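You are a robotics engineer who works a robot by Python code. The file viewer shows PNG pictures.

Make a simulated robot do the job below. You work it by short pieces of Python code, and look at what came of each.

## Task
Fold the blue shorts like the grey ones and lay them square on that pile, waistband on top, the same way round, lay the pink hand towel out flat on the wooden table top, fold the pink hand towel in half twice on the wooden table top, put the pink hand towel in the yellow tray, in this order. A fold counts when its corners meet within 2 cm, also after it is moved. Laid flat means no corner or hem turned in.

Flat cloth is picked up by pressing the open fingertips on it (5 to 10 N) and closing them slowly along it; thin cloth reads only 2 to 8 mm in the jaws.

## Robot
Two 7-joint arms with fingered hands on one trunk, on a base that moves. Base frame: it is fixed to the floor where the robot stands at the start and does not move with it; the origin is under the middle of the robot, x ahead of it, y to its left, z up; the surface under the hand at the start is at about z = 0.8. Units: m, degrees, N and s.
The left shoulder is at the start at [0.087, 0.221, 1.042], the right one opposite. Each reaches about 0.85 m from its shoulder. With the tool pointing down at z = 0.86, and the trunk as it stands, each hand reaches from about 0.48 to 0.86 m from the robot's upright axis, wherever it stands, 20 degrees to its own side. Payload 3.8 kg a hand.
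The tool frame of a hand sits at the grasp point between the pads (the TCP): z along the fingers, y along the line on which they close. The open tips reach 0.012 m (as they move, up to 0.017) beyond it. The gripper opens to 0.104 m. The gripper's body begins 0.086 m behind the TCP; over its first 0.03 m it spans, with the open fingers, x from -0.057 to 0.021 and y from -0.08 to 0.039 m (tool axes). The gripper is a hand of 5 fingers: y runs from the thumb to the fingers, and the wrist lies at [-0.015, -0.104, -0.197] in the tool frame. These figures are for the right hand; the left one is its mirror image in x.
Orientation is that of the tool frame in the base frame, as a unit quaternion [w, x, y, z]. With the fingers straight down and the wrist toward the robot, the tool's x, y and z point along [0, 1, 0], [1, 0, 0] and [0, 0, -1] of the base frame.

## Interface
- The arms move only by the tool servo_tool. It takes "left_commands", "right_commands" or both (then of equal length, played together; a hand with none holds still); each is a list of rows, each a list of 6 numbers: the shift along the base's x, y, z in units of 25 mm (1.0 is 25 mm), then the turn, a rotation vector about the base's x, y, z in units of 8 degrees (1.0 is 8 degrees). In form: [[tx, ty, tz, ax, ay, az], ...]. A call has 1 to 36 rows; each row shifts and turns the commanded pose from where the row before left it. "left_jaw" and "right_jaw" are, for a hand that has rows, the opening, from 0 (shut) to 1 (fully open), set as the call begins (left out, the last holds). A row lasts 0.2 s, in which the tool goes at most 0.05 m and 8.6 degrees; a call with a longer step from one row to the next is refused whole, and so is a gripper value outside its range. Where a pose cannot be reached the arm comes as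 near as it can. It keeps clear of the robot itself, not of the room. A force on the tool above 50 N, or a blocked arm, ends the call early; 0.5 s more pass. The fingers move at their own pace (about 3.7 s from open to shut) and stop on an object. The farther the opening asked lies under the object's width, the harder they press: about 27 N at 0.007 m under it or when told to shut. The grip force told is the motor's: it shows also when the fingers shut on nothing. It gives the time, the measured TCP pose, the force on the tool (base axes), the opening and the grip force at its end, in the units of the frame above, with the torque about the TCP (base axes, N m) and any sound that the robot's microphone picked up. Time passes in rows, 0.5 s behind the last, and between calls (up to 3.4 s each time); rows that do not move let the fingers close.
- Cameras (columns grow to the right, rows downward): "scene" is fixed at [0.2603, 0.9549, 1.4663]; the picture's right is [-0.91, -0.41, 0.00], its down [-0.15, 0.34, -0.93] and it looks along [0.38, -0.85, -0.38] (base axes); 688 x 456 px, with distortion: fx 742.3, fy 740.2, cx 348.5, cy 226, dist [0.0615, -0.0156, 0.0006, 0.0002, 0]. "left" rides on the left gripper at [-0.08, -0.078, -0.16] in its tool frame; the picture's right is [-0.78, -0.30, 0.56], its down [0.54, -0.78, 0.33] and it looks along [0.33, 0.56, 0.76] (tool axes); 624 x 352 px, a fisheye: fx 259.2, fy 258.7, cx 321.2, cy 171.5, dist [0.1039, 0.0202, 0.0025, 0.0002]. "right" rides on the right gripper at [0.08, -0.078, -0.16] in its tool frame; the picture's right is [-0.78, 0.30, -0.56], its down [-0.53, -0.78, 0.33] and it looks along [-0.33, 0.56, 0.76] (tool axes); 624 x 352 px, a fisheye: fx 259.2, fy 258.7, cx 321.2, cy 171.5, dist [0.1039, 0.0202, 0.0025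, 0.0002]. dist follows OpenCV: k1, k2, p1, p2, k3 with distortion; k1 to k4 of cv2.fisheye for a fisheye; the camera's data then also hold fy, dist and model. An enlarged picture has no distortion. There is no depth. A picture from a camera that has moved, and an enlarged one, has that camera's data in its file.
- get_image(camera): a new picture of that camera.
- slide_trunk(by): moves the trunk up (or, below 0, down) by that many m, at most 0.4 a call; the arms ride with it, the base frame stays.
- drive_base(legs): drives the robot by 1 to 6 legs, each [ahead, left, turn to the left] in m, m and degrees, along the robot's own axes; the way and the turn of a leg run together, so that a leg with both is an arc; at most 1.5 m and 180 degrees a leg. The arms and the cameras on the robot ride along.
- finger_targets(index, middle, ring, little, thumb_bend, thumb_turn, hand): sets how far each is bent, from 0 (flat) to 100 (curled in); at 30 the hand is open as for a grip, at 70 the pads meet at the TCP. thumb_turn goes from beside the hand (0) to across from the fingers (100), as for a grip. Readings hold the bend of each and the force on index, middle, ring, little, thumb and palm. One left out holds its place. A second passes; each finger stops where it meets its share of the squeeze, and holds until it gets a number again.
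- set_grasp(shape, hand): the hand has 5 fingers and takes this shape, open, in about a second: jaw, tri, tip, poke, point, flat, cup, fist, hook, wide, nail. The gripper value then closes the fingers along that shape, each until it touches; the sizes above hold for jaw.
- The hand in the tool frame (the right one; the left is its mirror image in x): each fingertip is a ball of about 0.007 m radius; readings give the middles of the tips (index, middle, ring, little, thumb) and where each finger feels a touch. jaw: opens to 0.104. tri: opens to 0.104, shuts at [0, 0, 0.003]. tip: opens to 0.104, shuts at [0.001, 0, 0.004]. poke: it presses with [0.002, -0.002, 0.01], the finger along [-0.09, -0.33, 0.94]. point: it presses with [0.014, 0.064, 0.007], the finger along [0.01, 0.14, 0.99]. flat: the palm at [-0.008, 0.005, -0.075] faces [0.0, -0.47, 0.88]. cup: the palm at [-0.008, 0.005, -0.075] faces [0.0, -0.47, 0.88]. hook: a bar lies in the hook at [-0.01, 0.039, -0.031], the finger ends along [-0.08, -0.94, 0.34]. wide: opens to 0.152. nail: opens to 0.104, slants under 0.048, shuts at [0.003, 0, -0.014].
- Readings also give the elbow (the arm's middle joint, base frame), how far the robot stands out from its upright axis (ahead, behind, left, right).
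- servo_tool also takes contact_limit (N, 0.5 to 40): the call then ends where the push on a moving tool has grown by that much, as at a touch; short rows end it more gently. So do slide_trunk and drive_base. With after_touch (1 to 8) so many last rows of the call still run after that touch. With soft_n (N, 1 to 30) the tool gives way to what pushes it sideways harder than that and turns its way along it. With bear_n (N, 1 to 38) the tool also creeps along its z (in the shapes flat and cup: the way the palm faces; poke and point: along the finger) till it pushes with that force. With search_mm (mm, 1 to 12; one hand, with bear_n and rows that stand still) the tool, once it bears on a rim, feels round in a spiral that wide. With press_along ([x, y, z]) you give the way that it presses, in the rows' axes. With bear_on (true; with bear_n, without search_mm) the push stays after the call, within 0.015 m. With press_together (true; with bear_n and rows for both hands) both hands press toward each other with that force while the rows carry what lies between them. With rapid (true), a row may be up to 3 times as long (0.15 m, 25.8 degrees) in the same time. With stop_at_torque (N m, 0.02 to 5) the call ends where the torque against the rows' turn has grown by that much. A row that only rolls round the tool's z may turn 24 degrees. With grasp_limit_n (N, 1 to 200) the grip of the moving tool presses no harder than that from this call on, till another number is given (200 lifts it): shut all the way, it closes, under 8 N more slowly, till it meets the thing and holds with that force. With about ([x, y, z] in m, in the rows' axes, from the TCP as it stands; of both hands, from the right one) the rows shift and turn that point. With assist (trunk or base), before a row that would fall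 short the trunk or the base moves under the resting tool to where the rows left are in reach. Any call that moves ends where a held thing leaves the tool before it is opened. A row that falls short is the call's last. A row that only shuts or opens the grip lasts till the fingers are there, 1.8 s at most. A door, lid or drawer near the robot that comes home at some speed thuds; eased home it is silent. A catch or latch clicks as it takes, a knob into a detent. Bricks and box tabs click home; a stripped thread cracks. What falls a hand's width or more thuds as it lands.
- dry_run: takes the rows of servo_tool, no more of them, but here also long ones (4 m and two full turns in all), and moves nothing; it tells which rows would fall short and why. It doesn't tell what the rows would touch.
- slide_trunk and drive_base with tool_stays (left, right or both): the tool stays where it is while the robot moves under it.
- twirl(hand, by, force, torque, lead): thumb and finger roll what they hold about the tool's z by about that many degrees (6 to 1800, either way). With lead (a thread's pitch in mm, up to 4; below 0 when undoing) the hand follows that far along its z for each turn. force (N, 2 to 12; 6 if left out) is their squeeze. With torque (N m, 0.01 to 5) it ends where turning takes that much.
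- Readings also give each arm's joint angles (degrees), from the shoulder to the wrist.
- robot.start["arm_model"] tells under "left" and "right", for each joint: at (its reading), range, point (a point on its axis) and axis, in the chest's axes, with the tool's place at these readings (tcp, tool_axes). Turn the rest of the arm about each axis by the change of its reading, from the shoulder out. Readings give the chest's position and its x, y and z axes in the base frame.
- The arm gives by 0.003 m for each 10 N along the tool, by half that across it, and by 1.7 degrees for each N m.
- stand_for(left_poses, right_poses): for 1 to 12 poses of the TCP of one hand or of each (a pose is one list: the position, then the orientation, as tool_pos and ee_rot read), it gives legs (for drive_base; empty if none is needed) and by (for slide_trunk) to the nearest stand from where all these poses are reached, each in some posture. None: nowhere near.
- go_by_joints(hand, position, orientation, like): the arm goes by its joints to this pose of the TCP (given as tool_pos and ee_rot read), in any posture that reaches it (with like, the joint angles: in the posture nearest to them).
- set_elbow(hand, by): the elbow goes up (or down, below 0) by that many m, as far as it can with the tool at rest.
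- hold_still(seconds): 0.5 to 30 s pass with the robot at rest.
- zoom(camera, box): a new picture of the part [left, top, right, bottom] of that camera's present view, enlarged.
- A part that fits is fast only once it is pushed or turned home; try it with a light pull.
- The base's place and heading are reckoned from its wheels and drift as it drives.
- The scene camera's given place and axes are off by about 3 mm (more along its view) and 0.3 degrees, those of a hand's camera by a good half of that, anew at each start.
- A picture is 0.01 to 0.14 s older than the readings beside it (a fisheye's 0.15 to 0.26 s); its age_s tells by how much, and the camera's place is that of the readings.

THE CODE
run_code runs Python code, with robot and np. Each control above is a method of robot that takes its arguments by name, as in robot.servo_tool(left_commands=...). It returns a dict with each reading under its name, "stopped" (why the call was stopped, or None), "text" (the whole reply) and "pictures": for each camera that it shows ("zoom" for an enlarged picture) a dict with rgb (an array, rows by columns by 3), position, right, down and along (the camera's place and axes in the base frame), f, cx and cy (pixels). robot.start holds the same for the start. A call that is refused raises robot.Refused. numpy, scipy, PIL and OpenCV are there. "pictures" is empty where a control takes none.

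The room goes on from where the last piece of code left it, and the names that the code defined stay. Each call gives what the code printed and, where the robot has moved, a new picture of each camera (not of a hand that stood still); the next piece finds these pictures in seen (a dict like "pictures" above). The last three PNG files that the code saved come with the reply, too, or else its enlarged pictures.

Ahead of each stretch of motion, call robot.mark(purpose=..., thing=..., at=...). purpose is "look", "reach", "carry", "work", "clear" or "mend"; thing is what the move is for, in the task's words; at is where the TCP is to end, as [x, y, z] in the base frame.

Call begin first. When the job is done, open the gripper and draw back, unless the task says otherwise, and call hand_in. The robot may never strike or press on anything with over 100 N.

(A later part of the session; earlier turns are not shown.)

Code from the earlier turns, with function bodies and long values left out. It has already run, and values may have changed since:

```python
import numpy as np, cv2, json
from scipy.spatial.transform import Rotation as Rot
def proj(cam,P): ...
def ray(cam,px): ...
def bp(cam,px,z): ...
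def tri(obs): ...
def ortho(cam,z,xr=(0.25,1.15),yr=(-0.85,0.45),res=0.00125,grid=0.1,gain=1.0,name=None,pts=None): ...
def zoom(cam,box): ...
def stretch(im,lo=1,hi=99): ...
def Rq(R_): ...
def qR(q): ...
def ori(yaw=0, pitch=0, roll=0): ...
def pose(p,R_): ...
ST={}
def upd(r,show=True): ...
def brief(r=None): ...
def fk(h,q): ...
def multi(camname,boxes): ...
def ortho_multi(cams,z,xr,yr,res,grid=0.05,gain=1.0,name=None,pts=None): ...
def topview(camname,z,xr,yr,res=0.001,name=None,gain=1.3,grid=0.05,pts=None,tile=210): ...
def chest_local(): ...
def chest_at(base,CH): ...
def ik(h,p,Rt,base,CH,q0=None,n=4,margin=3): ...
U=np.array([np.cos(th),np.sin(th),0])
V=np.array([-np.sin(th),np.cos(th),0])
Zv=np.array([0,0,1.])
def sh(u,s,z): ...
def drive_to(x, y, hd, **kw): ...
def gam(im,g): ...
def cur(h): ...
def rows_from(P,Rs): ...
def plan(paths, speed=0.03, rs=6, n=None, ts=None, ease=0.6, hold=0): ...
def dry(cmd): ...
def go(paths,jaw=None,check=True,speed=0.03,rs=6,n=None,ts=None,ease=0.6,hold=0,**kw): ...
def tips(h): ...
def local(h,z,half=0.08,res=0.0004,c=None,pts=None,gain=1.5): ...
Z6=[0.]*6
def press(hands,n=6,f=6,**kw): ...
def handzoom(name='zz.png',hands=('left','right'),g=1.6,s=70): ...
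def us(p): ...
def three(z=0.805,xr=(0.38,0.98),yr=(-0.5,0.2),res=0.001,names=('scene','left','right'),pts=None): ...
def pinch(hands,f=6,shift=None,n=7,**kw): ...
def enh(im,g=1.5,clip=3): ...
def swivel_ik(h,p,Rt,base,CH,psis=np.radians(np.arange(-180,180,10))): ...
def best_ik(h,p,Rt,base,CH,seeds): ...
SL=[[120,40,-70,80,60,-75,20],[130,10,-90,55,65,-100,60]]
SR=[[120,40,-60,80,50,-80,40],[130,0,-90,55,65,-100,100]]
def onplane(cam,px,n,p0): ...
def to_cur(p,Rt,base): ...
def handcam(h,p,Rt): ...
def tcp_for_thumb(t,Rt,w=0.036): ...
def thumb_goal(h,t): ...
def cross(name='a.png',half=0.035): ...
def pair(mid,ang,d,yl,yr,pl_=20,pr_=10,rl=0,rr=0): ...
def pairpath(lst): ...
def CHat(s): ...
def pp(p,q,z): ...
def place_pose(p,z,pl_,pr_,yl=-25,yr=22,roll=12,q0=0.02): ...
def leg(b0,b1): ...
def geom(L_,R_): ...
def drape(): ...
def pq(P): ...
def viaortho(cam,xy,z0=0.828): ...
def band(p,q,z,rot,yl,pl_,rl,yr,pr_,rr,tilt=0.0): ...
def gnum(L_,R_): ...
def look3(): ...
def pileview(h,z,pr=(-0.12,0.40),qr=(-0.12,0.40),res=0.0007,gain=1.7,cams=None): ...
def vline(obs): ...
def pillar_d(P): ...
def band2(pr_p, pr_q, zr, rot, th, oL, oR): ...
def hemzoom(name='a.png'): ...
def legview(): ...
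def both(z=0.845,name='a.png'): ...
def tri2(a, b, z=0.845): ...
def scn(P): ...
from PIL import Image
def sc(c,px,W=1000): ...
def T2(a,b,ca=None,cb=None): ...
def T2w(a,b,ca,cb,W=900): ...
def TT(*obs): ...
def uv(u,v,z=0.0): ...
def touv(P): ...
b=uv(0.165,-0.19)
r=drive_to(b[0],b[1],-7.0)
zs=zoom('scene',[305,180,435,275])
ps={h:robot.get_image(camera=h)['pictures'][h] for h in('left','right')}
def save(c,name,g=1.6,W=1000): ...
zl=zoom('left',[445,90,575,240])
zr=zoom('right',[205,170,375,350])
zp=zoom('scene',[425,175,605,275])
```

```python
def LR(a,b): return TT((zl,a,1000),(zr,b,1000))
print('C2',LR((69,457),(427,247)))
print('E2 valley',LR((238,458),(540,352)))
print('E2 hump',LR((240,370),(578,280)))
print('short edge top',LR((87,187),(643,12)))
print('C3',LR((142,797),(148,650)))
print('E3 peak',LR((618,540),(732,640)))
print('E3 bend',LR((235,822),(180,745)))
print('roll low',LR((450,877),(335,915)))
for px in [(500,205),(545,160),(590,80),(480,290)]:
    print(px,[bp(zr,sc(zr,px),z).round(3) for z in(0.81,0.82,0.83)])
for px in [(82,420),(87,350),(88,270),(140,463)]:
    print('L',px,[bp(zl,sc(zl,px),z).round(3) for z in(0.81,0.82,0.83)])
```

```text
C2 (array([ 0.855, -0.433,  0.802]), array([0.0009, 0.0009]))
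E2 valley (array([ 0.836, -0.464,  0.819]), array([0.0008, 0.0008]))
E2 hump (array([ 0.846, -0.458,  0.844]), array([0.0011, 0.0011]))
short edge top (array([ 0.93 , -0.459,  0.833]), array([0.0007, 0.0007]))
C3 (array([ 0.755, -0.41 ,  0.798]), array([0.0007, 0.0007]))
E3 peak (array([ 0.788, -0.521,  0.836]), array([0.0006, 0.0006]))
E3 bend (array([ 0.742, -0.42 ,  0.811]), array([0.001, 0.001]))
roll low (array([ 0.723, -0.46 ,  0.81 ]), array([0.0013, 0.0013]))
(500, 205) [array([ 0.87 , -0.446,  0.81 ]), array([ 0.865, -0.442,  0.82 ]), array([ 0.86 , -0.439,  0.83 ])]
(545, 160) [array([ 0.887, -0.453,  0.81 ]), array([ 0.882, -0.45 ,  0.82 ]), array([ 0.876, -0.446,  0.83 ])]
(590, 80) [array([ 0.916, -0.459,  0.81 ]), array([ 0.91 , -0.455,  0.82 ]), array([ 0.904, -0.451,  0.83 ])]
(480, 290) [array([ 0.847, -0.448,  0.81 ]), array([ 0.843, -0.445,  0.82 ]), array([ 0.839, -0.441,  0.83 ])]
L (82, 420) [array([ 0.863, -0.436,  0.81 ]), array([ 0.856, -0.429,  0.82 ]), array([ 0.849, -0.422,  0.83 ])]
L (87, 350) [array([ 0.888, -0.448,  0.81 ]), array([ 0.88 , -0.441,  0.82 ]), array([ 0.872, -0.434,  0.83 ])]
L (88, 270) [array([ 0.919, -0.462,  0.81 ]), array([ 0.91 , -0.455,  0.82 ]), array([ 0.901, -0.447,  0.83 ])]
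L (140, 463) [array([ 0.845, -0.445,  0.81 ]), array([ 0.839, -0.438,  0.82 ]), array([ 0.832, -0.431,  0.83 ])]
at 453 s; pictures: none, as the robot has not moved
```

```python
def quat(R_): q=Rot.from_matrix(R_).as_quat(); return [float(q[3]),float(q[0]),float(q[1]),float(q[2])]
def pose(p,R_): return list(map(float,p))+quat(R_)
PR=(np.array([0.870,-0.439,0.812]),ori(55,-4,0)); PL=(np.array([0.745,-0.428,0.814]),ori(15,2,-10))
r=robot.stand_for(right_poses=[pose(*PR)]); print(r['text'])
r=robot.stand_for(left_poses=[pose(*PL)],right_poses=[pose(*PR)]); print(r['text'])
print(SL,SR)
base=ST['robot x, y, heading']
for s in (0,-0.05,-0.1):
    for hd in (-7.3,5):
        b=[base[0],base[1],hd]
        for nm,h,P,S in (('R','right',PR,SR),('L','left',PL,SL)):
            e,q,el=best_ik(h,P[0],P[1],b,CHat(s),S); print(s,hd,nm,round(e,4),np.round(q),np.round(el,3))
```

```text
legs: [[0.0, 0.0, 15.0]]
by: -0.2
legs: [[0.0, -0.15, 0.0], [0.0, 0.0, 15.0]]
by: -0.2
[[120, 40, -70, 80, 60, -75, 20], [130, 10, -90, 55, 65, -100, 60]] [[120, 40, -60, 80, 50, -80, 40], [130, 0, -90, 55, 65, -100, 100]]
0 -7.3 R 0.0082 [101.   6. -65.  11.  94. -71. -63.] [ 0.492 -0.475  1.029]
0 -7.3 L 0.0 [ 96.  -6. -85.  66.  39. -86.  98.] [ 0.531 -0.094  0.997]
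0 5 R 0.0 [ 89.  37. -56.  48.  87. -74. -47.] [ 0.504 -0.552  0.985]
0 5 L 0.0221 [ 99. -19. -90.  58.  44. -74.  95.] [ 0.485 -0.076  1.01 ]
-0.05 -7.3 R 0.0 [106.  14. -58.  30.  86. -79. -51.] [ 0.504 -0.521  0.971]
-0.05 -7.3 L 0.0 [113.  -4. -89.  72.  52. -89. 102.] [ 0.559 -0.087  0.991]
-0.05 5 R 0.0 [ 99.  44. -61.  58.  92. -78. -40.] [ 0.513 -0.578  0.949]
-0.05 5 L 0.0175 [114. -19. -90.  62.  53. -79.  97.] [ 0.508 -0.074  0.994]
-0.1 -7.3 R 0.0 [115.  21. -59.  44.  89. -84. -41.] [ 0.517 -0.556  0.921]
-0.1 -7.3 L 0.0 [126.  -3. -85.  76.  58. -95. 102.] [ 0.581 -0.085  0.963]
-0.1 5 R 0.0 [108.  46. -56.  65.  91. -85. -34.] [ 0.53  -0.588  0.899]
-0.1 5 L 0.0153 [131. -19. -90.  64.  64. -82.  98.] [ 0.524 -0.073  0.981]
at 453 s; pictures: scene
```

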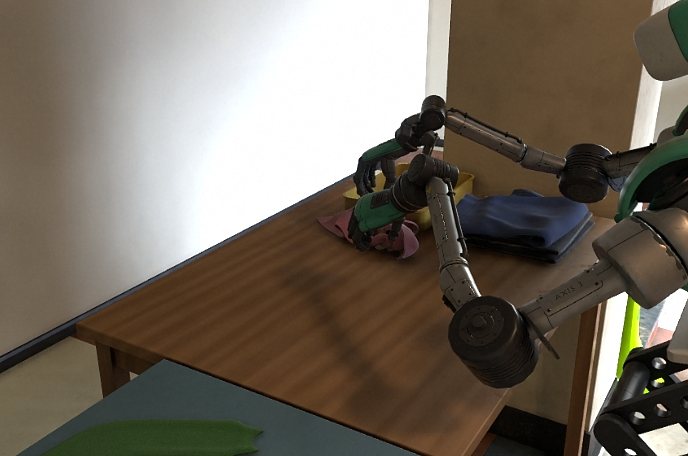

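```python
robot.mark(purpose='reach',thing='pink hand towel (top corner)',at=[0.87,-0.439,0.812])
print(ST['left_elbow'],ST['right_elbow'])
upd(robot.slide_trunk(by=-0.07,tool_stays='both'))
print(ST['left_elbow'],ST['right_elbow'],ST['trunk travel left (down, up)'])
paths=dict(right=[(np.array([0.85,-0.425,0.92]),ori(25,0,2)),(np.array([0.875,-0.425,0.89]),ori(50,-2,0))])
d=robot.dry_run(**plan(paths,speed=0.025)); print(d['text'][:500])
```

```text
[0.434, 0.1201, 0.9698] [0.406, -0.5389, 1.0039]
extra {'stops so far': 2}
left [ 0.7267 -0.2225  0.9363] F [-0.1, 0.3, -0.1] w 0.027 g 0.0 q [66.3, 32.2, -38.3, 115.8, 37.0, -90.2, 79.5] ff [0.0, 0.0, 0.0, 0.0, 0.0, 0.0]
right [ 0.8183 -0.4307  0.9319] F [-0.3, 0.1, 0.3] w 0.0219 g 0.1 q [77.4, 18.3, -32.1, 79.6, 31.2, -88.1, 24.5] ff [0.0, 0.1, 0.0, 0.0, 0.1, 0.0]
base [0.1427, -0.2055, -7.3] t 454.4
[0.4799, 0.11, 0.9121] [0.4409, -0.549, 0.9461] [-0.142, 0.314]
right hand would fall short: row 10, 11 (row 10: the arm is stretched; short by 0.006 m and 4.0 degrees; the last pose is in reach with the trunk moved by -0.05 m; with assist the robot looks for a place from which the rows are in reach)
right fingertips at the last pose, as now bent (base frame): [[0.883, -0.408, 0.883], [0.895, -0.419, 0.883], [0.908, -0.429, 0.887], [0.922, -0.437, 0.899], [0.863, -0.441, 0.886]]
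at 454 s; pictures: scene
```

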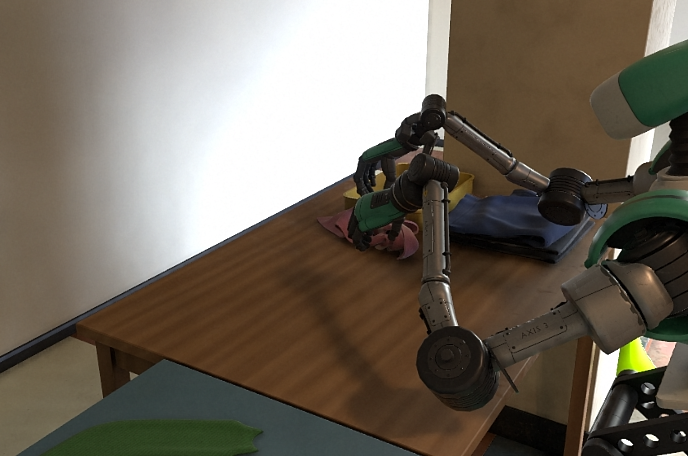

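```python
paths=dict(right=[(np.array([0.865,-0.425,0.915]),ori(35,0,1))],left=[(np.array([0.76,-0.28,0.93]),ori(10,2,-15))])
print(geom(paths['left'][-1],paths['right'][-1]))
d=robot.dry_run(**plan(paths,speed=0.025)); print(d['text'][:300])
if 'every row is in reach' in d['text']:
    go(paths,speed=0.025,jaw=dict(right=0.3,left=0.3))
    if min(ST['left_elbow'][2],ST['right_elbow'][2])<0.97:
        for h in('left','right'):
            if ST[h+'_elbow'][2]<0.97: upd(robot.set_elbow(hand=h,by=float(0.99-ST[h+'_elbow'][2])))
    print(ST['left_elbow'],ST['right_elbow'])
```

```text
wristR [ 0.79  -0.5    1.112] pillar 0.405 camdist 0.109 camR-wristL 0.211 camL-wristR 0.201
every row is in reach
left fingertips at the last pose, as now bent (base frame): [[0.781, -0.284, 0.927], [0.779, -0.268, 0.923], [0.777, -0.251, 0.922], [0.775, -0.233, 0.93], [0.74, -0.285, 0.925]]
right fingertips at the last pose, as now bent (base frame): [[0.878, -0.41, 0.909], [0.887, -0.425
extra {"left joints allow a turn about the tool's z of": [150.0, -100.0], "right joints allow a turn about the tool's z of": [90.0, -10.0], 'stops so far': 2}
left [ 0.7607 -0.28    0.929 ] F [-0.1, -0.1, 0.3] w 0.0306 g 0.0 q [80.3, 17.2, -50.9, 96.0, 30.0, -97.5, 73.5] ff [0.0, 0.1, 0.0, 0.1, 0.0, 0.1]
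right [ 0.8656 -0.4257  0.9134] F [0.0, 0.0, -0.1] w 0.0285 g 0.1 q [92.8, 8.8, -30.1, 38.2, 52.5, -78.8, -28.7] ff [0.0, 0.1, 0.1, 0.0, 0.0, 0.0]
base [0.1428, -0.2055, -7.3] t 456.6
right err [ 0.0006 -0.0007 -0.0016] elbow [0.4749, -0.5058, 1.018]
left err [ 0.0007  0.     -0.001 ] elbow [0.522, 0.0291, 0.9521]
extra {'stops so far': 2}
left [ 0.7599 -0.28    0.9284] F [-0.1, 0.7, 0.3] w 0.0306 g 0.1 q [89.5, 23.0, -62.5, 96.1, 40.0, -92.2, 81.1] ff [0.1, 0.1, 0.0, 0.0, 0.0, 0.1]
right [ 0.8655 -0.4254  0.9133] F [-0.2, 0.0, 0.2] w 0.0285 g 0.0 q [92.8, 8.7, -30.1, 38.1, 52.5, -78.7, -28.7] ff [0.1, 0.0, 0.0, 0.0, 0.1, 0.0]
base [0.1428, -0.2055, -7.3] t 457.5
[0.5299, 0.053, 0.9933] [0.4749, -0.5058, 1.018]
at 458 s; pictures: scene, right, left
```

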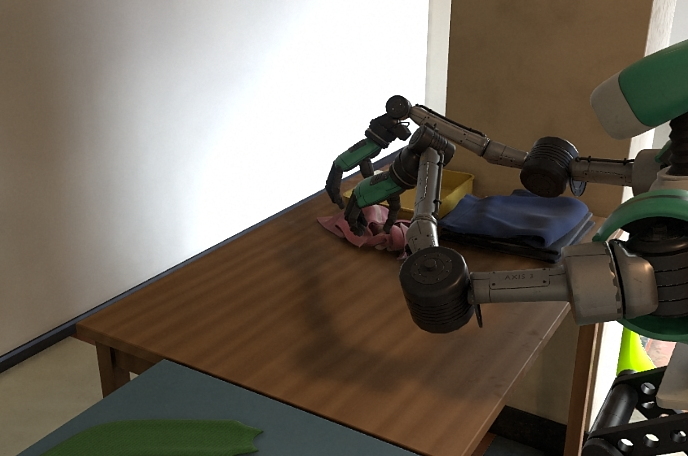

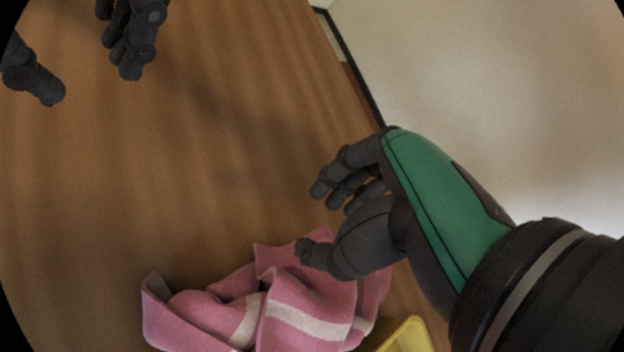

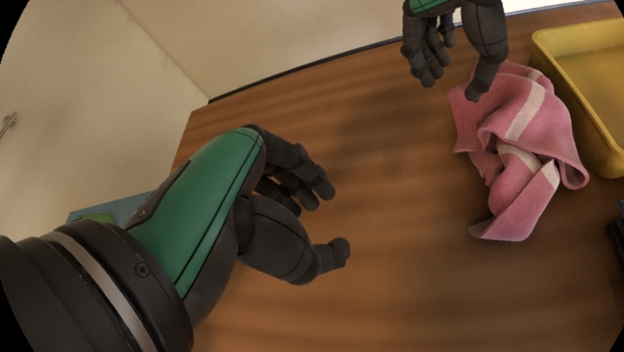

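```python
upd(robot.slide_trunk(by=-0.065,tool_stays='both'))
print(ST['left_elbow'],ST['right_elbow'],ST['trunk travel left (down, up)'])
o=ori(55,-3,0)
paths=dict(right=[(np.array([0.878,-0.422,0.875]),ori(50,-2,0)),(np.array([0.876,-0.428,0.845]),o),(np.array([0.871,-0.436,0.832]),o)])
print(geom(cur('left'),paths['right'][-1]))
d=robot.dry_run(**plan(dict(right=paths['right']+[(np.array([0.87,-0.439,0.806]),o)]),speed=0.015)); print(d['text'][:400])
if 'every row is in reach' in d['text']:
    go(paths,speed=0.015)
    zl=zoom('left',[420,80,540,190]); save(zl,'a.png',W=900)
    zr=zoom('right',[230,150,380,300]); save(zr,'b.png',W=900)
    zs=zoom('scene',[320,195,400,260]); save(zs,'c.png',W=900)
```

```text
extra {'stops so far': 2}
left [ 0.7605 -0.2801  0.9289] F [-0.3, 0.1, 0.4] w 0.0306 g 0.1 q [101.8, 20.9, -56.3, 98.5, 44.6, -102.5, 80.0] ff [0.0, 0.0, 0.0, 0.1, 0.1, 0.0]
right [ 0.8653 -0.4251  0.9139] F [-0.2, 0.0, 0.1] w 0.0285 g 0.0 q [102.0, 11.5, -29.0, 49.2, 53.2, -89.0, -21.4] ff [0.1, 0.0, 0.0, 0.1, 0.0, 0.1]
base [0.1427, -0.2054, -7.3] t 459.3
[0.566, 0.0399, 0.9452] [0.501, -0.5239, 0.9539] [-0.077, 0.379]
wristR [ 0.83  -0.521  1.034] pillar 0.389 camdist 0.178 camR-wristL 0.273 camL-wristR 0.250
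every row is in reach
right fingertips at the last pose, as now bent (base frame): [[0.878, -0.418, 0.8], [0.892, -0.428, 0.8], [0.906, -0.436, 0.804], [0.92, -0.443, 0.816], [0.856, -0.46, 0.803]]
extra {"right joints allow a turn about the tool's z of": [120.0, 0.0], 'stops so far': 2}
left [ 0.7603 -0.2801  0.9283] F [-0.1, 0.0, 0.3] w 0.0306 g 0.0 q [102.2, 20.8, -56.1, 98.5, 44.7, -102.8, 79.9] ff [0.0, 0.0, 0.0, 0.0, 0.0, 0.1]
right [ 0.8715 -0.4365  0.8316] F [0.0, 0.3, 0.1] w 0.0285 g 0.0 q [104.8, 7.2, -29.9, 27.0, 59.5, -86.3, -52.3] ff [0.0, 0.1, 0.0, 0.0, 0.0, 0.0]
base [0.1428, -0.2054, -7.3] t 461.5
right err [ 0.0005 -0.0005 -0.0004] elbow [0.508, -0.503, 0.965]
at 462 s; pictures: scene, right, a.png, b.png, c.png
```

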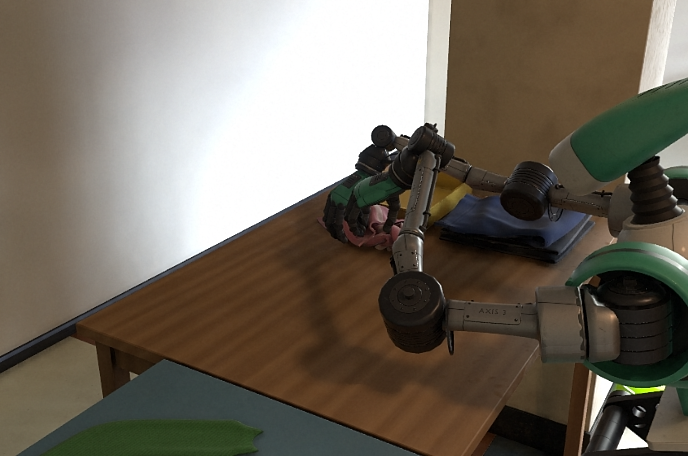

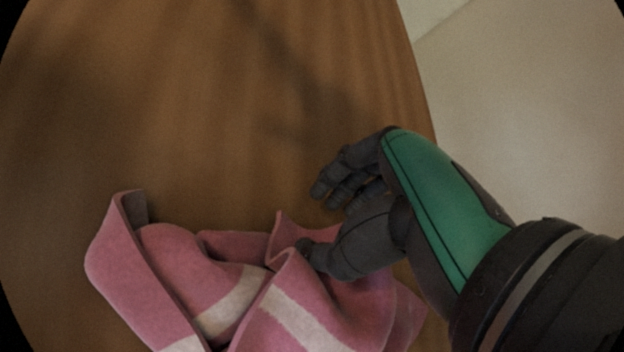

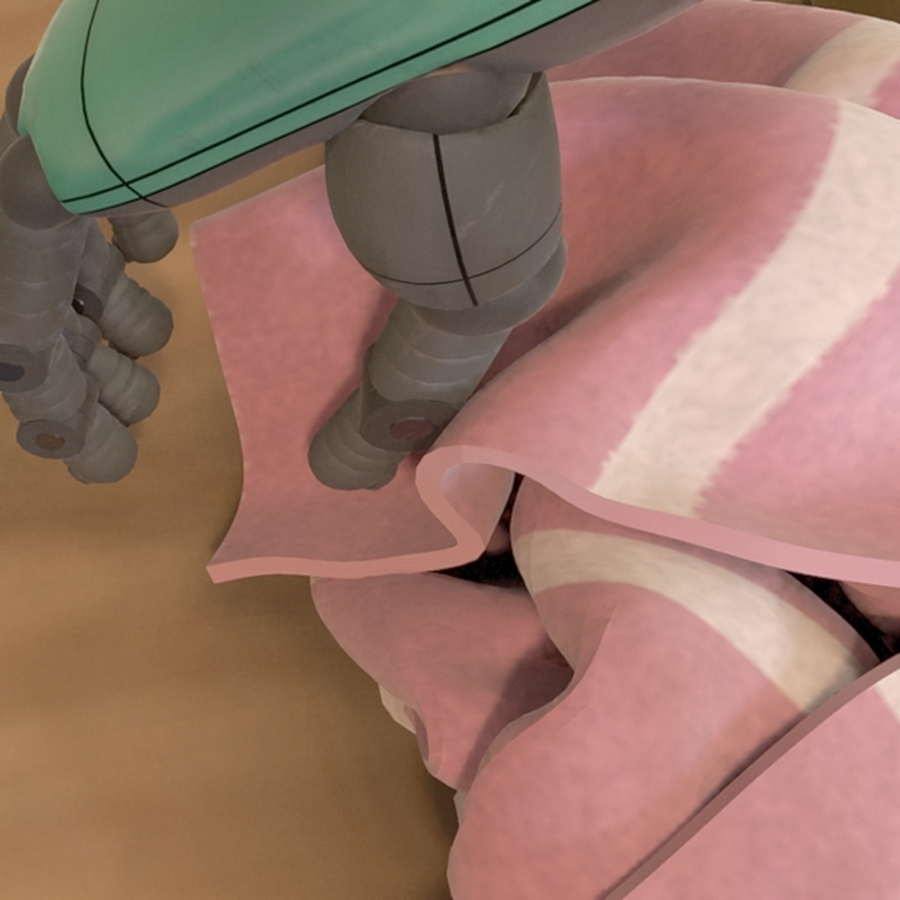

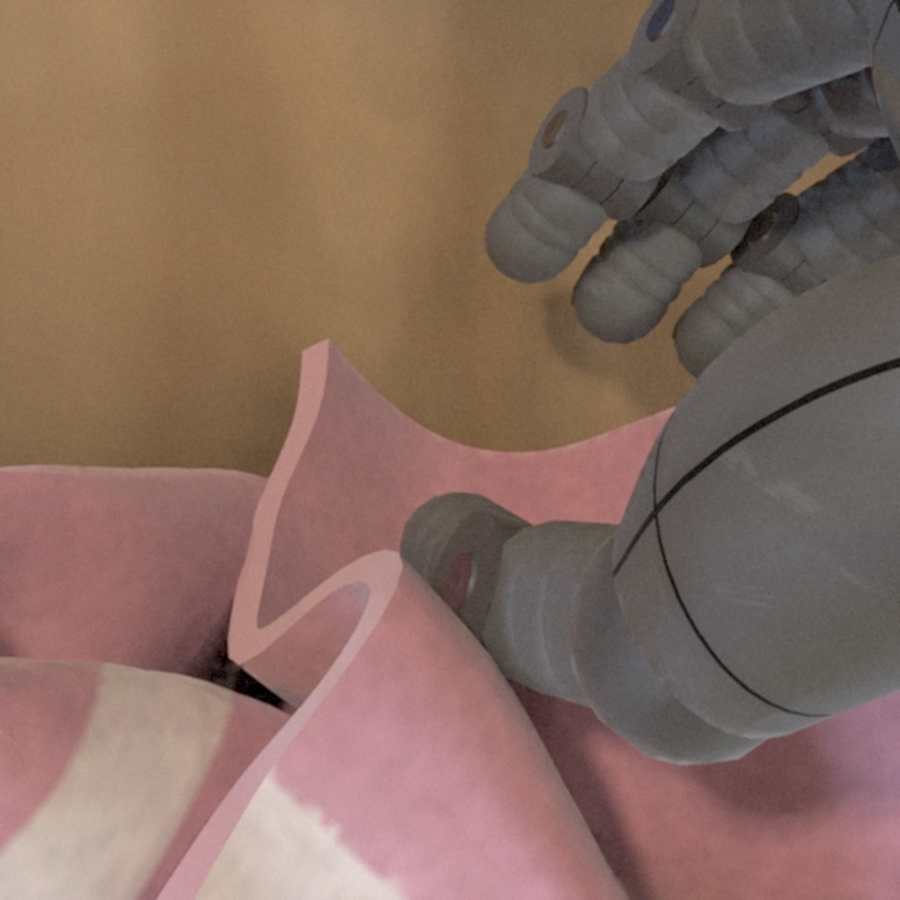

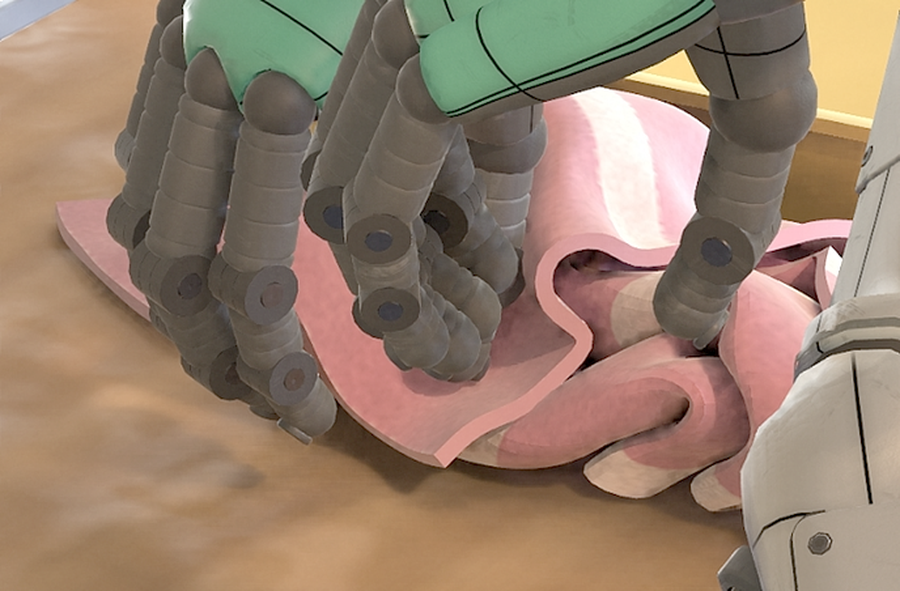

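```python
go(dict(right=[(np.array([0.870,-0.432,0.813]),ori(55,-3,0))]),speed=0.006,contact_limit=4)
print(tips('right').round(3))
zl=zoom('left',[420,90,530,190]); save(zl,'a.png',W=900)
zr=zoom('right',[240,150,380,290]); save(zr,'b.png',W=900)
zs=zoom('scene',[325,205,395,260]); save(zs,'c.png',W=900)
```

```text
STOPPED: stopped in row 5 (right hand): the force on the tool changed by as much as was asked; the commanded pose now lies on the row's line, as far along as the tool got
extra {"right joints allow a turn about the tool's z of": [120.0, 0.0], 'stops so far': 2, 'stopped in row 5 (right hand)': "the force on the tool changed by as much as was asked; the commanded pose now lies on the row's line, as far along as the tool got"}
left [ 0.7601 -0.2801  0.9282] F [-0.2, 0.1, 0.2] w 0.0306 g 0.1 q [102.1, 20.8, -56.1, 98.4, 44.7, -102.8, 79.9] ff [0.1, 0.1, 0.0, 0.1, 0.1, 0.0]
right [ 0.87   -0.4328  0.8178] F [-0.3, -0.4, 2.1] w 0.0315 g 0.2 q [102.1, 7.7, -29.8, 30.3, 59.2, -85.9, -51.3] ff [0.1, 0.1, 0.1, 0.0, 0.1, 0.1]
base [0.1428, -0.2055, -7.3] t 463.3
right err [ 0.     -0.0008  0.0048] elbow [0.5071, -0.505, 0.9511]
[[ 0.878 -0.411  0.812]
 [ 0.891 -0.422  0.813]
 [ 0.905 -0.43   0.817]
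 [ 0.92  -0.436  0.828]
 [ 0.856 -0.452  0.817]]
at 463 s; pictures: scene, right, a.png, b.png, c.png
```

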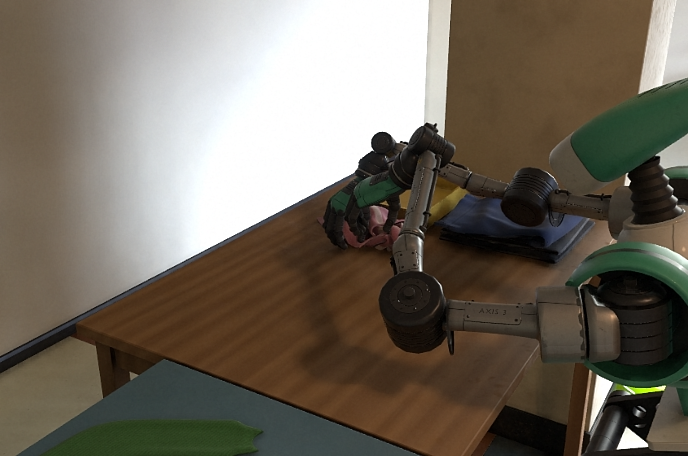

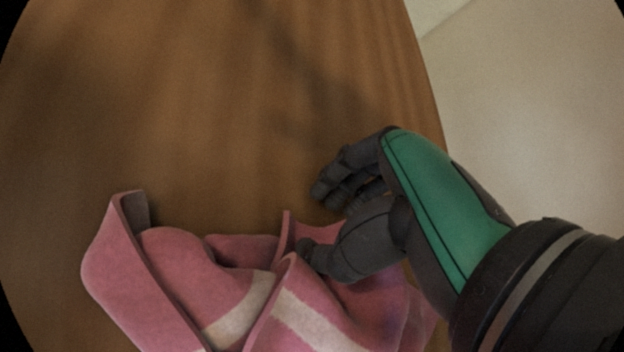

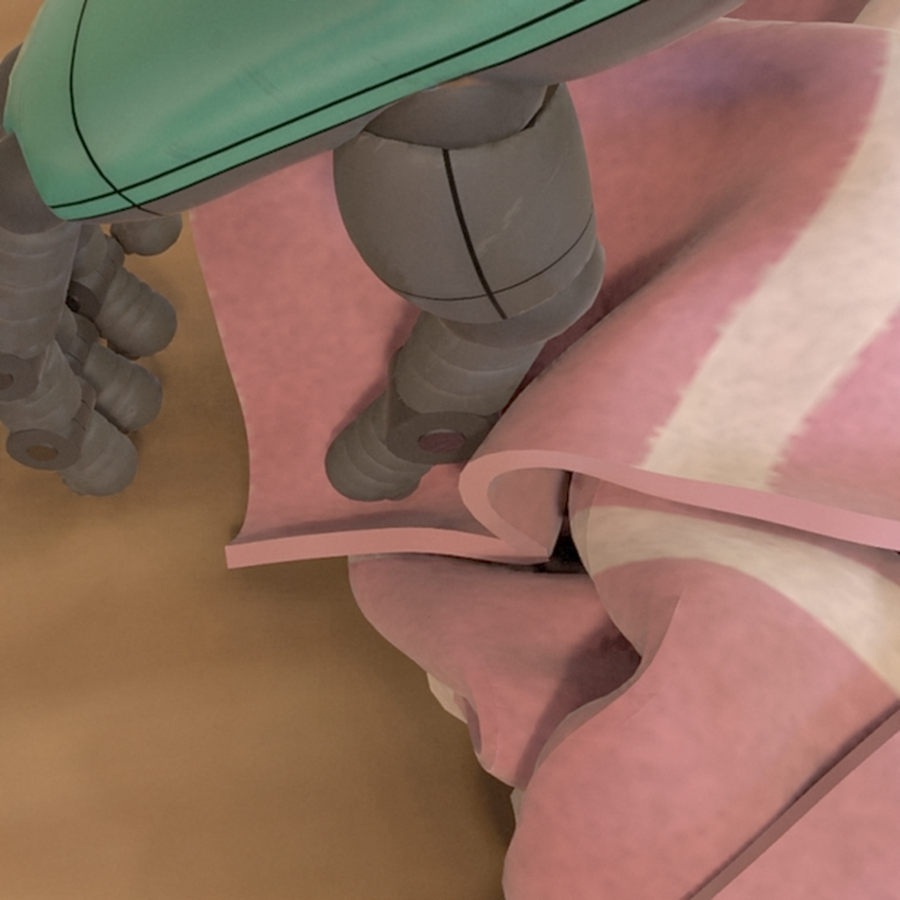

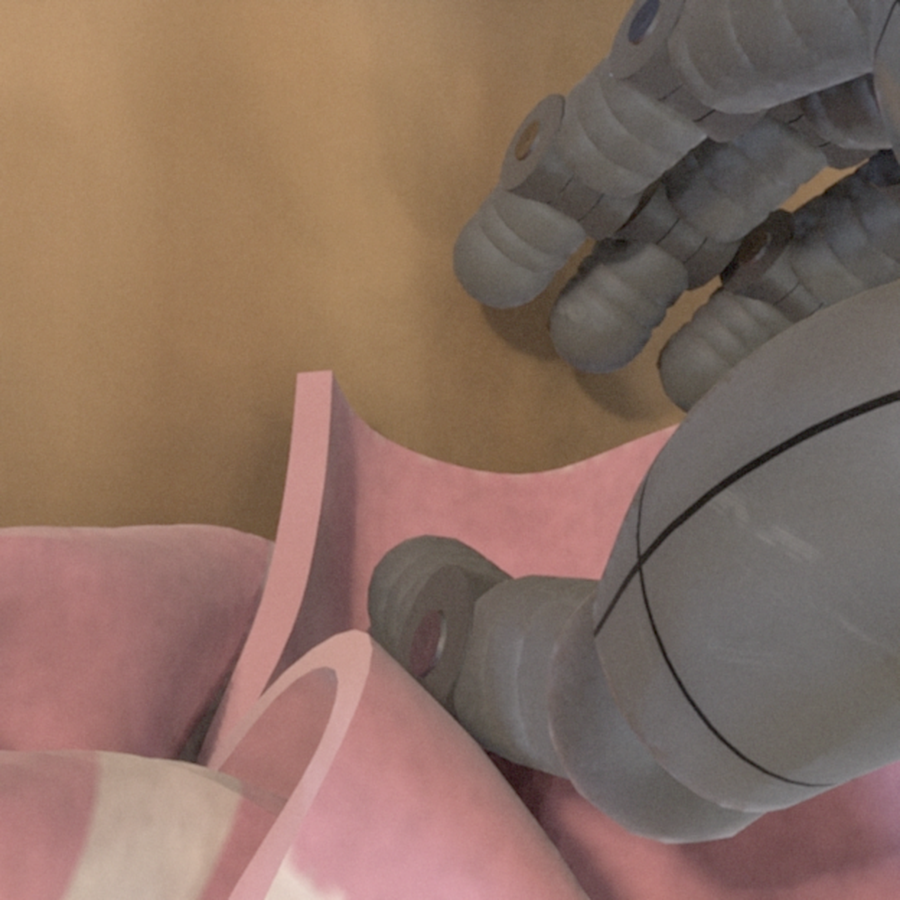

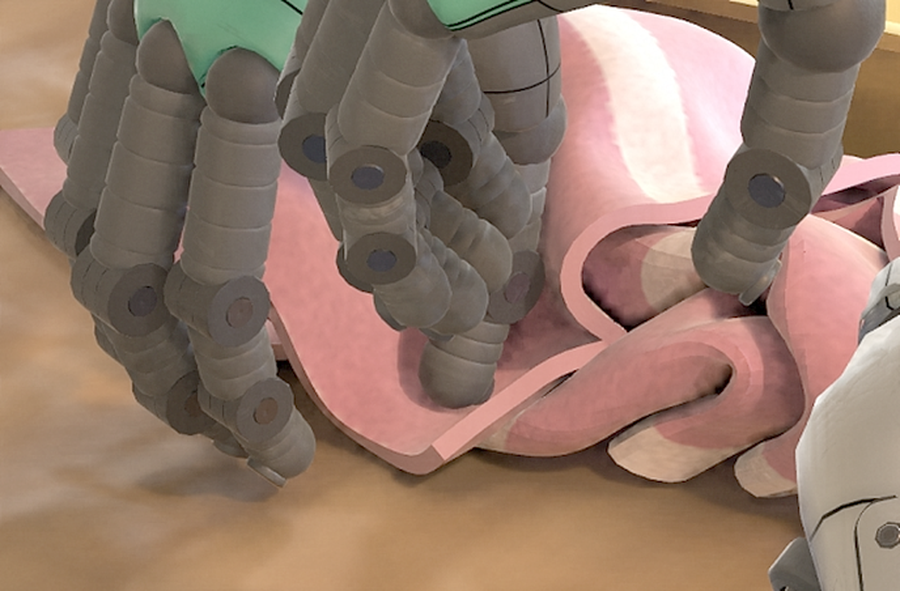

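```python
press(['right'],n=3,f=7)
print(tips('right').round(3))
r=pinch(['right'],f=6,shift=dict(right=-0.002),n=8)
if ST['right_grasp_force']<20: upd(robot.servo_tool(right_commands=[[0,0,0.04,0,0,0]]+[Z6]*3,right_jaw=0.0))
print(tips('right').round(3))
zl=zoom('left',[420,90,530,190]); save(zl,'a.png',W=900)
zr=zoom('right',[240,150,380,290]); save(zr,'b.png',W=900)
zs=zoom('scene',[325,205,395,260]); save(zs,'c.png',W=900)
```

```text
extra {'left_mean force': [-0.37, 0.15, 0.3], 'right_mean force': [-0.15, -0.82, 4.62], "right joints allow a turn about the tool's z of": [120.0, 0.0], 'stops so far': 2}
left [ 0.7601 -0.2802  0.9285] F [-0.3, 0.1, 0.2] w 0.0306 g 0.0 q [102.1, 20.8, -56.2, 98.4, 44.7, -102.7, 79.9] ff [0.1, 0.0, 0.0, 0.0, 0.0, 0.0]
right [ 0.8699 -0.4331  0.8173] F [-0.1, -0.9, 6.5] w 0.0279 g 0.0 q [101.9, 7.7, -29.8, 30.3, 59.1, -85.8, -51.4] ff [0.0, 0.0, 0.0, 0.0, 0.0, 0.0]
base [0.1428, -0.2055, -7.3] t 464.6
[[ 0.878 -0.412  0.812]
 [ 0.891 -0.422  0.812]
 [ 0.905 -0.43   0.817]
 [ 0.92  -0.437  0.828]
 [ 0.857 -0.452  0.815]]
extra {"right joints allow a turn about the tool's z of": [120.0, 0.0], 'stops so far': 2}
left [ 0.7604 -0.28    0.9284] F [-0.4, 0.1, 0.3] w 0.0306 g 0.0 q [102.1, 20.8, -56.1, 98.4, 44.7, -102.8, 79.9] ff [0.1, 0.0, 0.1, 0.0, 0.0, 0.0]
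right [ 0.8698 -0.4339  0.8139] F [1.3, 1.2, 5.4] w 0.0 g 27.3 q [101.0, 8.2, -29.6, 31.6, 59.2, -85.7, -51.3] ff [0.0, 0.0, 0.0, 0.1, 0.1, 0.0]
base [0.1428, -0.2055, -7.3] t 467.8
[[ 0.865 -0.429  0.809]
 [ 0.876 -0.442  0.812]
 [ 0.892 -0.451  0.814]
 [ 0.907 -0.457  0.825]
 [ 0.868 -0.436  0.814]]
at 468 s; pictures: scene, right, a.png, b.png, c.png
```

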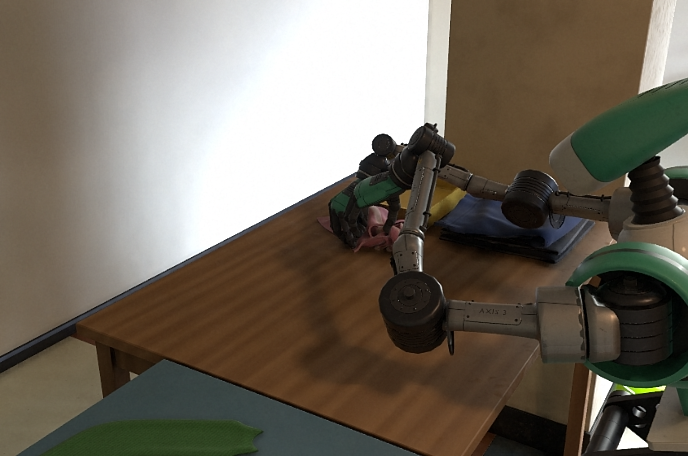

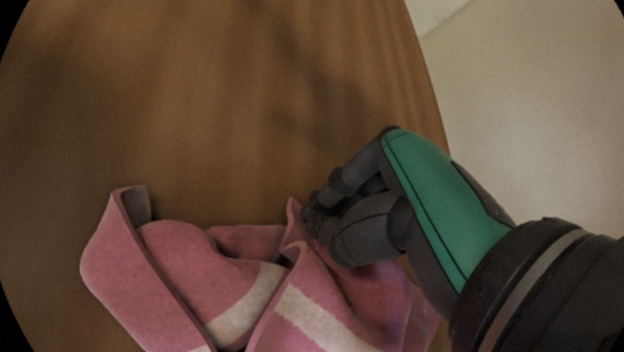

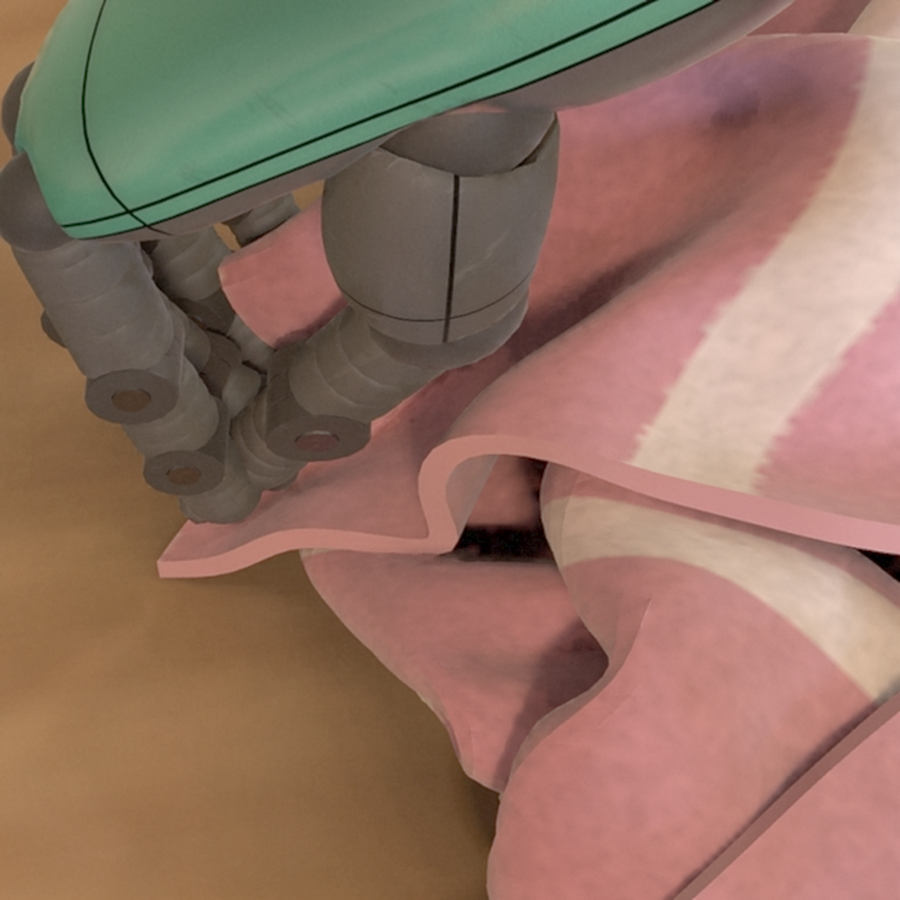

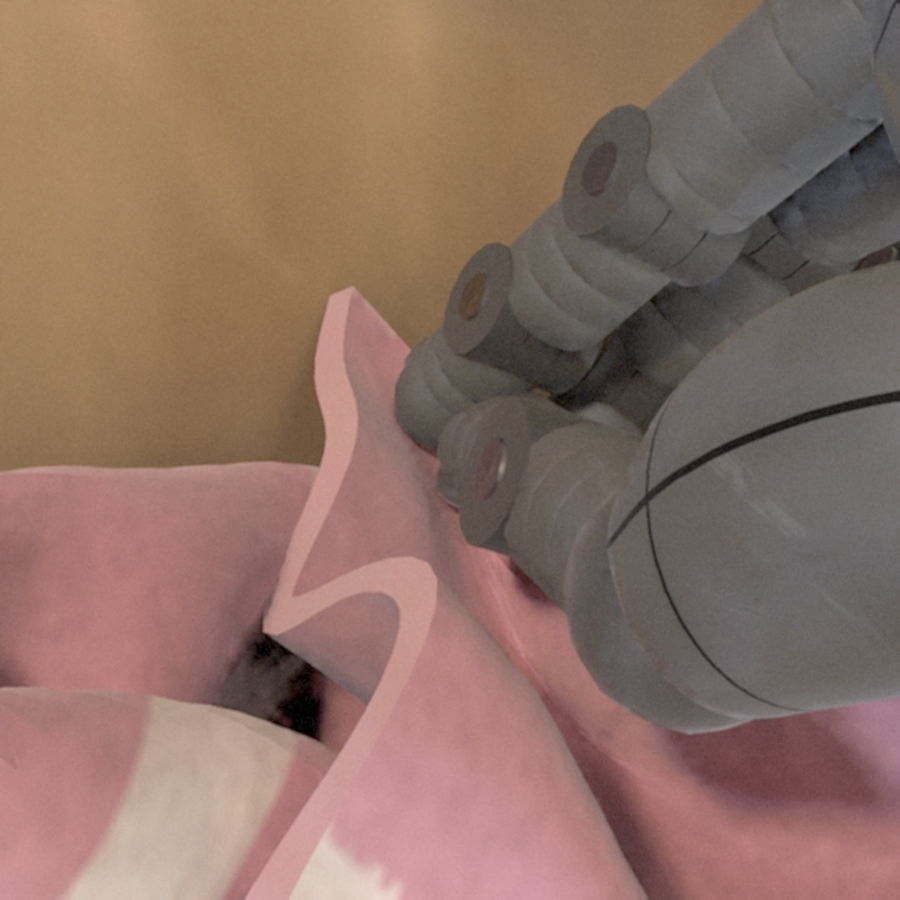

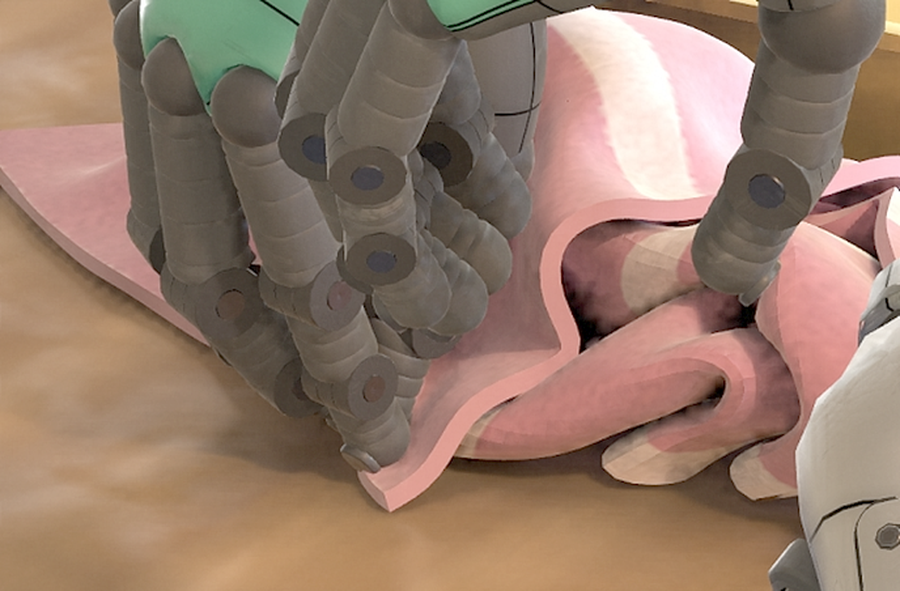

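```python
def LR9(a,b): return TT((zl,a,900),(zr,b,900))
print('corner',LR9((159,568),(343,291)))
print('valley',LR9((440,545),(275,622)))
print('hump',LR9((440,455),(410,572)))
print('index',LR9((218,490),(440,400)),tips('right')[0].round(3))
for px in [(290,540),(370,545)]: print(px,[bp(zl,sc(zl,px,900),z).round(3) for z in(0.81,0.82)])
for px in [(185,521),(270,348),(222,265)]: print(px,[bp(zl,sc(zl,px,900),z).round(3) for z in(0.803,0.81,0.82,0.83)])
print(ST['right_torque'],ST['right_wrist_force'])
```

```text
corner (array([ 0.861, -0.413,  0.799]), array([0.0002, 0.0002]))
valley (array([ 0.836, -0.45 ,  0.821]), array([0.0007, 0.0007]))
hump (array([ 0.839, -0.447,  0.845]), array([0.0007, 0.0007]))
index (array([ 0.871, -0.428,  0.802]), array([0.0011, 0.0011])) [ 0.865 -0.429  0.809]
(290, 540) [array([ 0.852, -0.433,  0.81 ]), array([ 0.846, -0.429,  0.82 ])]
(370, 545) [array([ 0.846, -0.445,  0.81 ]), array([ 0.841, -0.441,  0.82 ])]
(185, 521) [array([ 0.868, -0.42 ,  0.803]), array([ 0.863, -0.418,  0.81 ]), array([ 0.857, -0.415,  0.82 ]), array([ 0.851, -0.412,  0.83 ])]
(270, 348) [array([ 0.903, -0.451,  0.803]), array([ 0.897, -0.448,  0.81 ]), array([ 0.89 , -0.444,  0.82 ]), array([ 0.883, -0.44 ,  0.83 ])]
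(222, 265) [array([ 0.928, -0.451,  0.803]), array([ 0.922, -0.449,  0.81 ]), array([ 0.914, -0.444,  0.82 ]), array([ 0.906, -0.44 ,  0.83 ])]
[-0.05, -0.02, -0.02] [1.3, 1.2, 5.4]
at 468 s; pictures: none, as the robot has not moved
```

```python
o=ori(60,-1,0)
paths=dict(right=[(np.array([0.869,-0.435,0.828]),ori(57,-2,0)),(np.array([0.866,-0.439,0.83]),o),(np.array([0.866,-0.439,0.82]),o)])
d=robot.dry_run(**plan(dict(right=paths['right']+[(np.array([0.866,-0.409,0.806]),o)]),speed=0.01)); print(d['text'][:400])
robot.mark(purpose='mend',thing='pink hand towel (top corner)',at=[0.866,-0.409,0.812])
if 'every row is in reach' in d['text']:
    go(dict(right=[paths['right'][0]]),n=3)
    go(dict(right=paths['right'][1:]),n=7,jaw=dict(right=0.42),ts=[0,2,3])
    press(['right'],n=3,f=6)
    print(tips('right').round(3),ST['right_torque'])
    upd(robot.servo_tool(right_commands=[[0,0.005/0.025,0,0,0,0]]*6+[Z6]*2,bear_n=6))
    print(tips('right').round(3),ST['right_torque'])
    zl=zoom('left',[400,80,530,190]); save(zl,'a.png',W=900)
    zr=zoom('right',[230,140,380,300]); save(zr,'b.png',W=900)
    zs=zoom('scene',[320,205,395,265]); save(zs,'c.png',W=900)
```

```text
every row is in reach
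right fingertips at the last pose, as now bent (base frame): [[0.859, -0.406, 0.798], [0.872, -0.419, 0.8], [0.889, -0.425, 0.801], [0.903, -0.43, 0.814], [0.864, -0.413, 0.802]]
extra {"right joints allow a turn about the tool's z of": [130.0, 0.0], 'stops so far': 2}
left [ 0.7606 -0.2801  0.9284] F [-0.3, -0.3, 0.3] w 0.0306 g 0.0 q [102.2, 20.8, -56.1, 98.4, 44.7, -102.8, 79.9] ff [0.0, 0.0, 0.0, 0.0, 0.0, 0.0]
right [ 0.8683 -0.4365  0.8241] F [0.0, 0.1, -0.4] w 0.0 g 26.1 q [102.5, 8.1, -28.9, 29.9, 60.1, -87.0, -53.6] ff [0.1, 0.0, 0.0, 0.1, 0.0, 0.0]
base [0.1428, -0.2055, -7.3] t 468.8
right err [-0.0007 -0.0015 -0.0039] elbow [0.507, -0.5079, 0.953]
extra {"right joints allow a turn about the tool's z of": [130.0, 0.0], 'stops so far': 2}
left [ 0.7605 -0.28    0.9283] F [0.0, -0.3, 0.3] w 0.0306 g 0.1 q [102.1, 20.8, -56.1, 98.4, 44.7, -102.8, 79.9] ff [0.0, 0.0, 0.0, 0.1, 0.0, 0.0]
right [ 0.866  -0.4388  0.8206] F [-0.2, -0.2, 1.9] w 0.0426 g 0.0 q [102.3, 8.4, -27.9, 28.9, 61.3, -87.5, -58.0] ff [0.1, 0.0, 0.1, 0.0, 0.0, 0.0]
base [0.1428, -0.2055, -7.3] t 470.6
right err [0.     0.0002 0.0006] elbow [0.506, -0.5091, 0.9531]
extra {'left_mean force': [-0.19, -0.22, 0.28], 'right_mean force': [-0.21, 0.18, 3.19], "right joints allow a turn about the tool's z of": [130.0, 0.0], 'stops so far': 2}
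left [ 0.7602 -0.2798  0.9283] F [-0.2, -0.3, 0.3] w 0.0306 g 0.0 q [102.1, 20.8, -56.2, 98.4, 44.7, -102.8, 79.9] ff [0.0, 0.0, 0.0, 0.0, 0.0, 0.0]
right [ 0.8656 -0.4387  0.819 ] F [-0.8, 0.4, 4.5] w 0.0417 g 0.1 q [102.0, 8.5, -27.9, 29.3, 61.3, -87.5, -57.9] ff [0.0, 0.0, 0.0, 0.1, 0.0, 0.0]
base [0.1428, -0.2054, -7.3] t 471.6
[[ 0.874 -0.412  0.814]
 [ 0.89  -0.419  0.814]
 [ 0.904 -0.427  0.819]
 [ 0.919 -0.432  0.831]
 [ 0.85  -0.465  0.816]] [-0.08, 0.02, -0.04]
extra {'left_mean force': [-0.25, -0.09, 0.34], 'right_mean force': [-0.14, -2.81, 7.17], "right joints allow a turn about the tool's z of": [130.0, 0.0], 'stops so far': 2}
left [ 0.7601 -0.2801  0.9282] F [-0.4, -0.1, 0.2] w 0.0306 g 0.0 q [102.1, 20.8, -56.2, 98.4, 44.7, -102.8, 79.9] ff [0.1, 0.1, 0.0, 0.1, 0.0, 0.0]
right [ 0.8651 -0.4098  0.8182] F [-0.2, -2.5, 6.6] w 0.0414 g 0.0 q [100.2, 6.8, -28.4, 33.3, 60.3, -87.1, -54.0] ff [0.0, 0.0, 0.0, 0.0, 0.1, 0.1]
base [0.1428, -0.2055, -7.3] t 473.5
[[ 0.874 -0.383  0.813]
 [ 0.889 -0.39   0.813]
 [ 0.904 -0.398  0.818]
 [ 0.919 -0.403  0.83 ]
 [ 0.851 -0.435  0.816]] [-0.19, 0.07, 0.03]
at 474 s; pictures: scene, right, a.png, b.png, c.png
```

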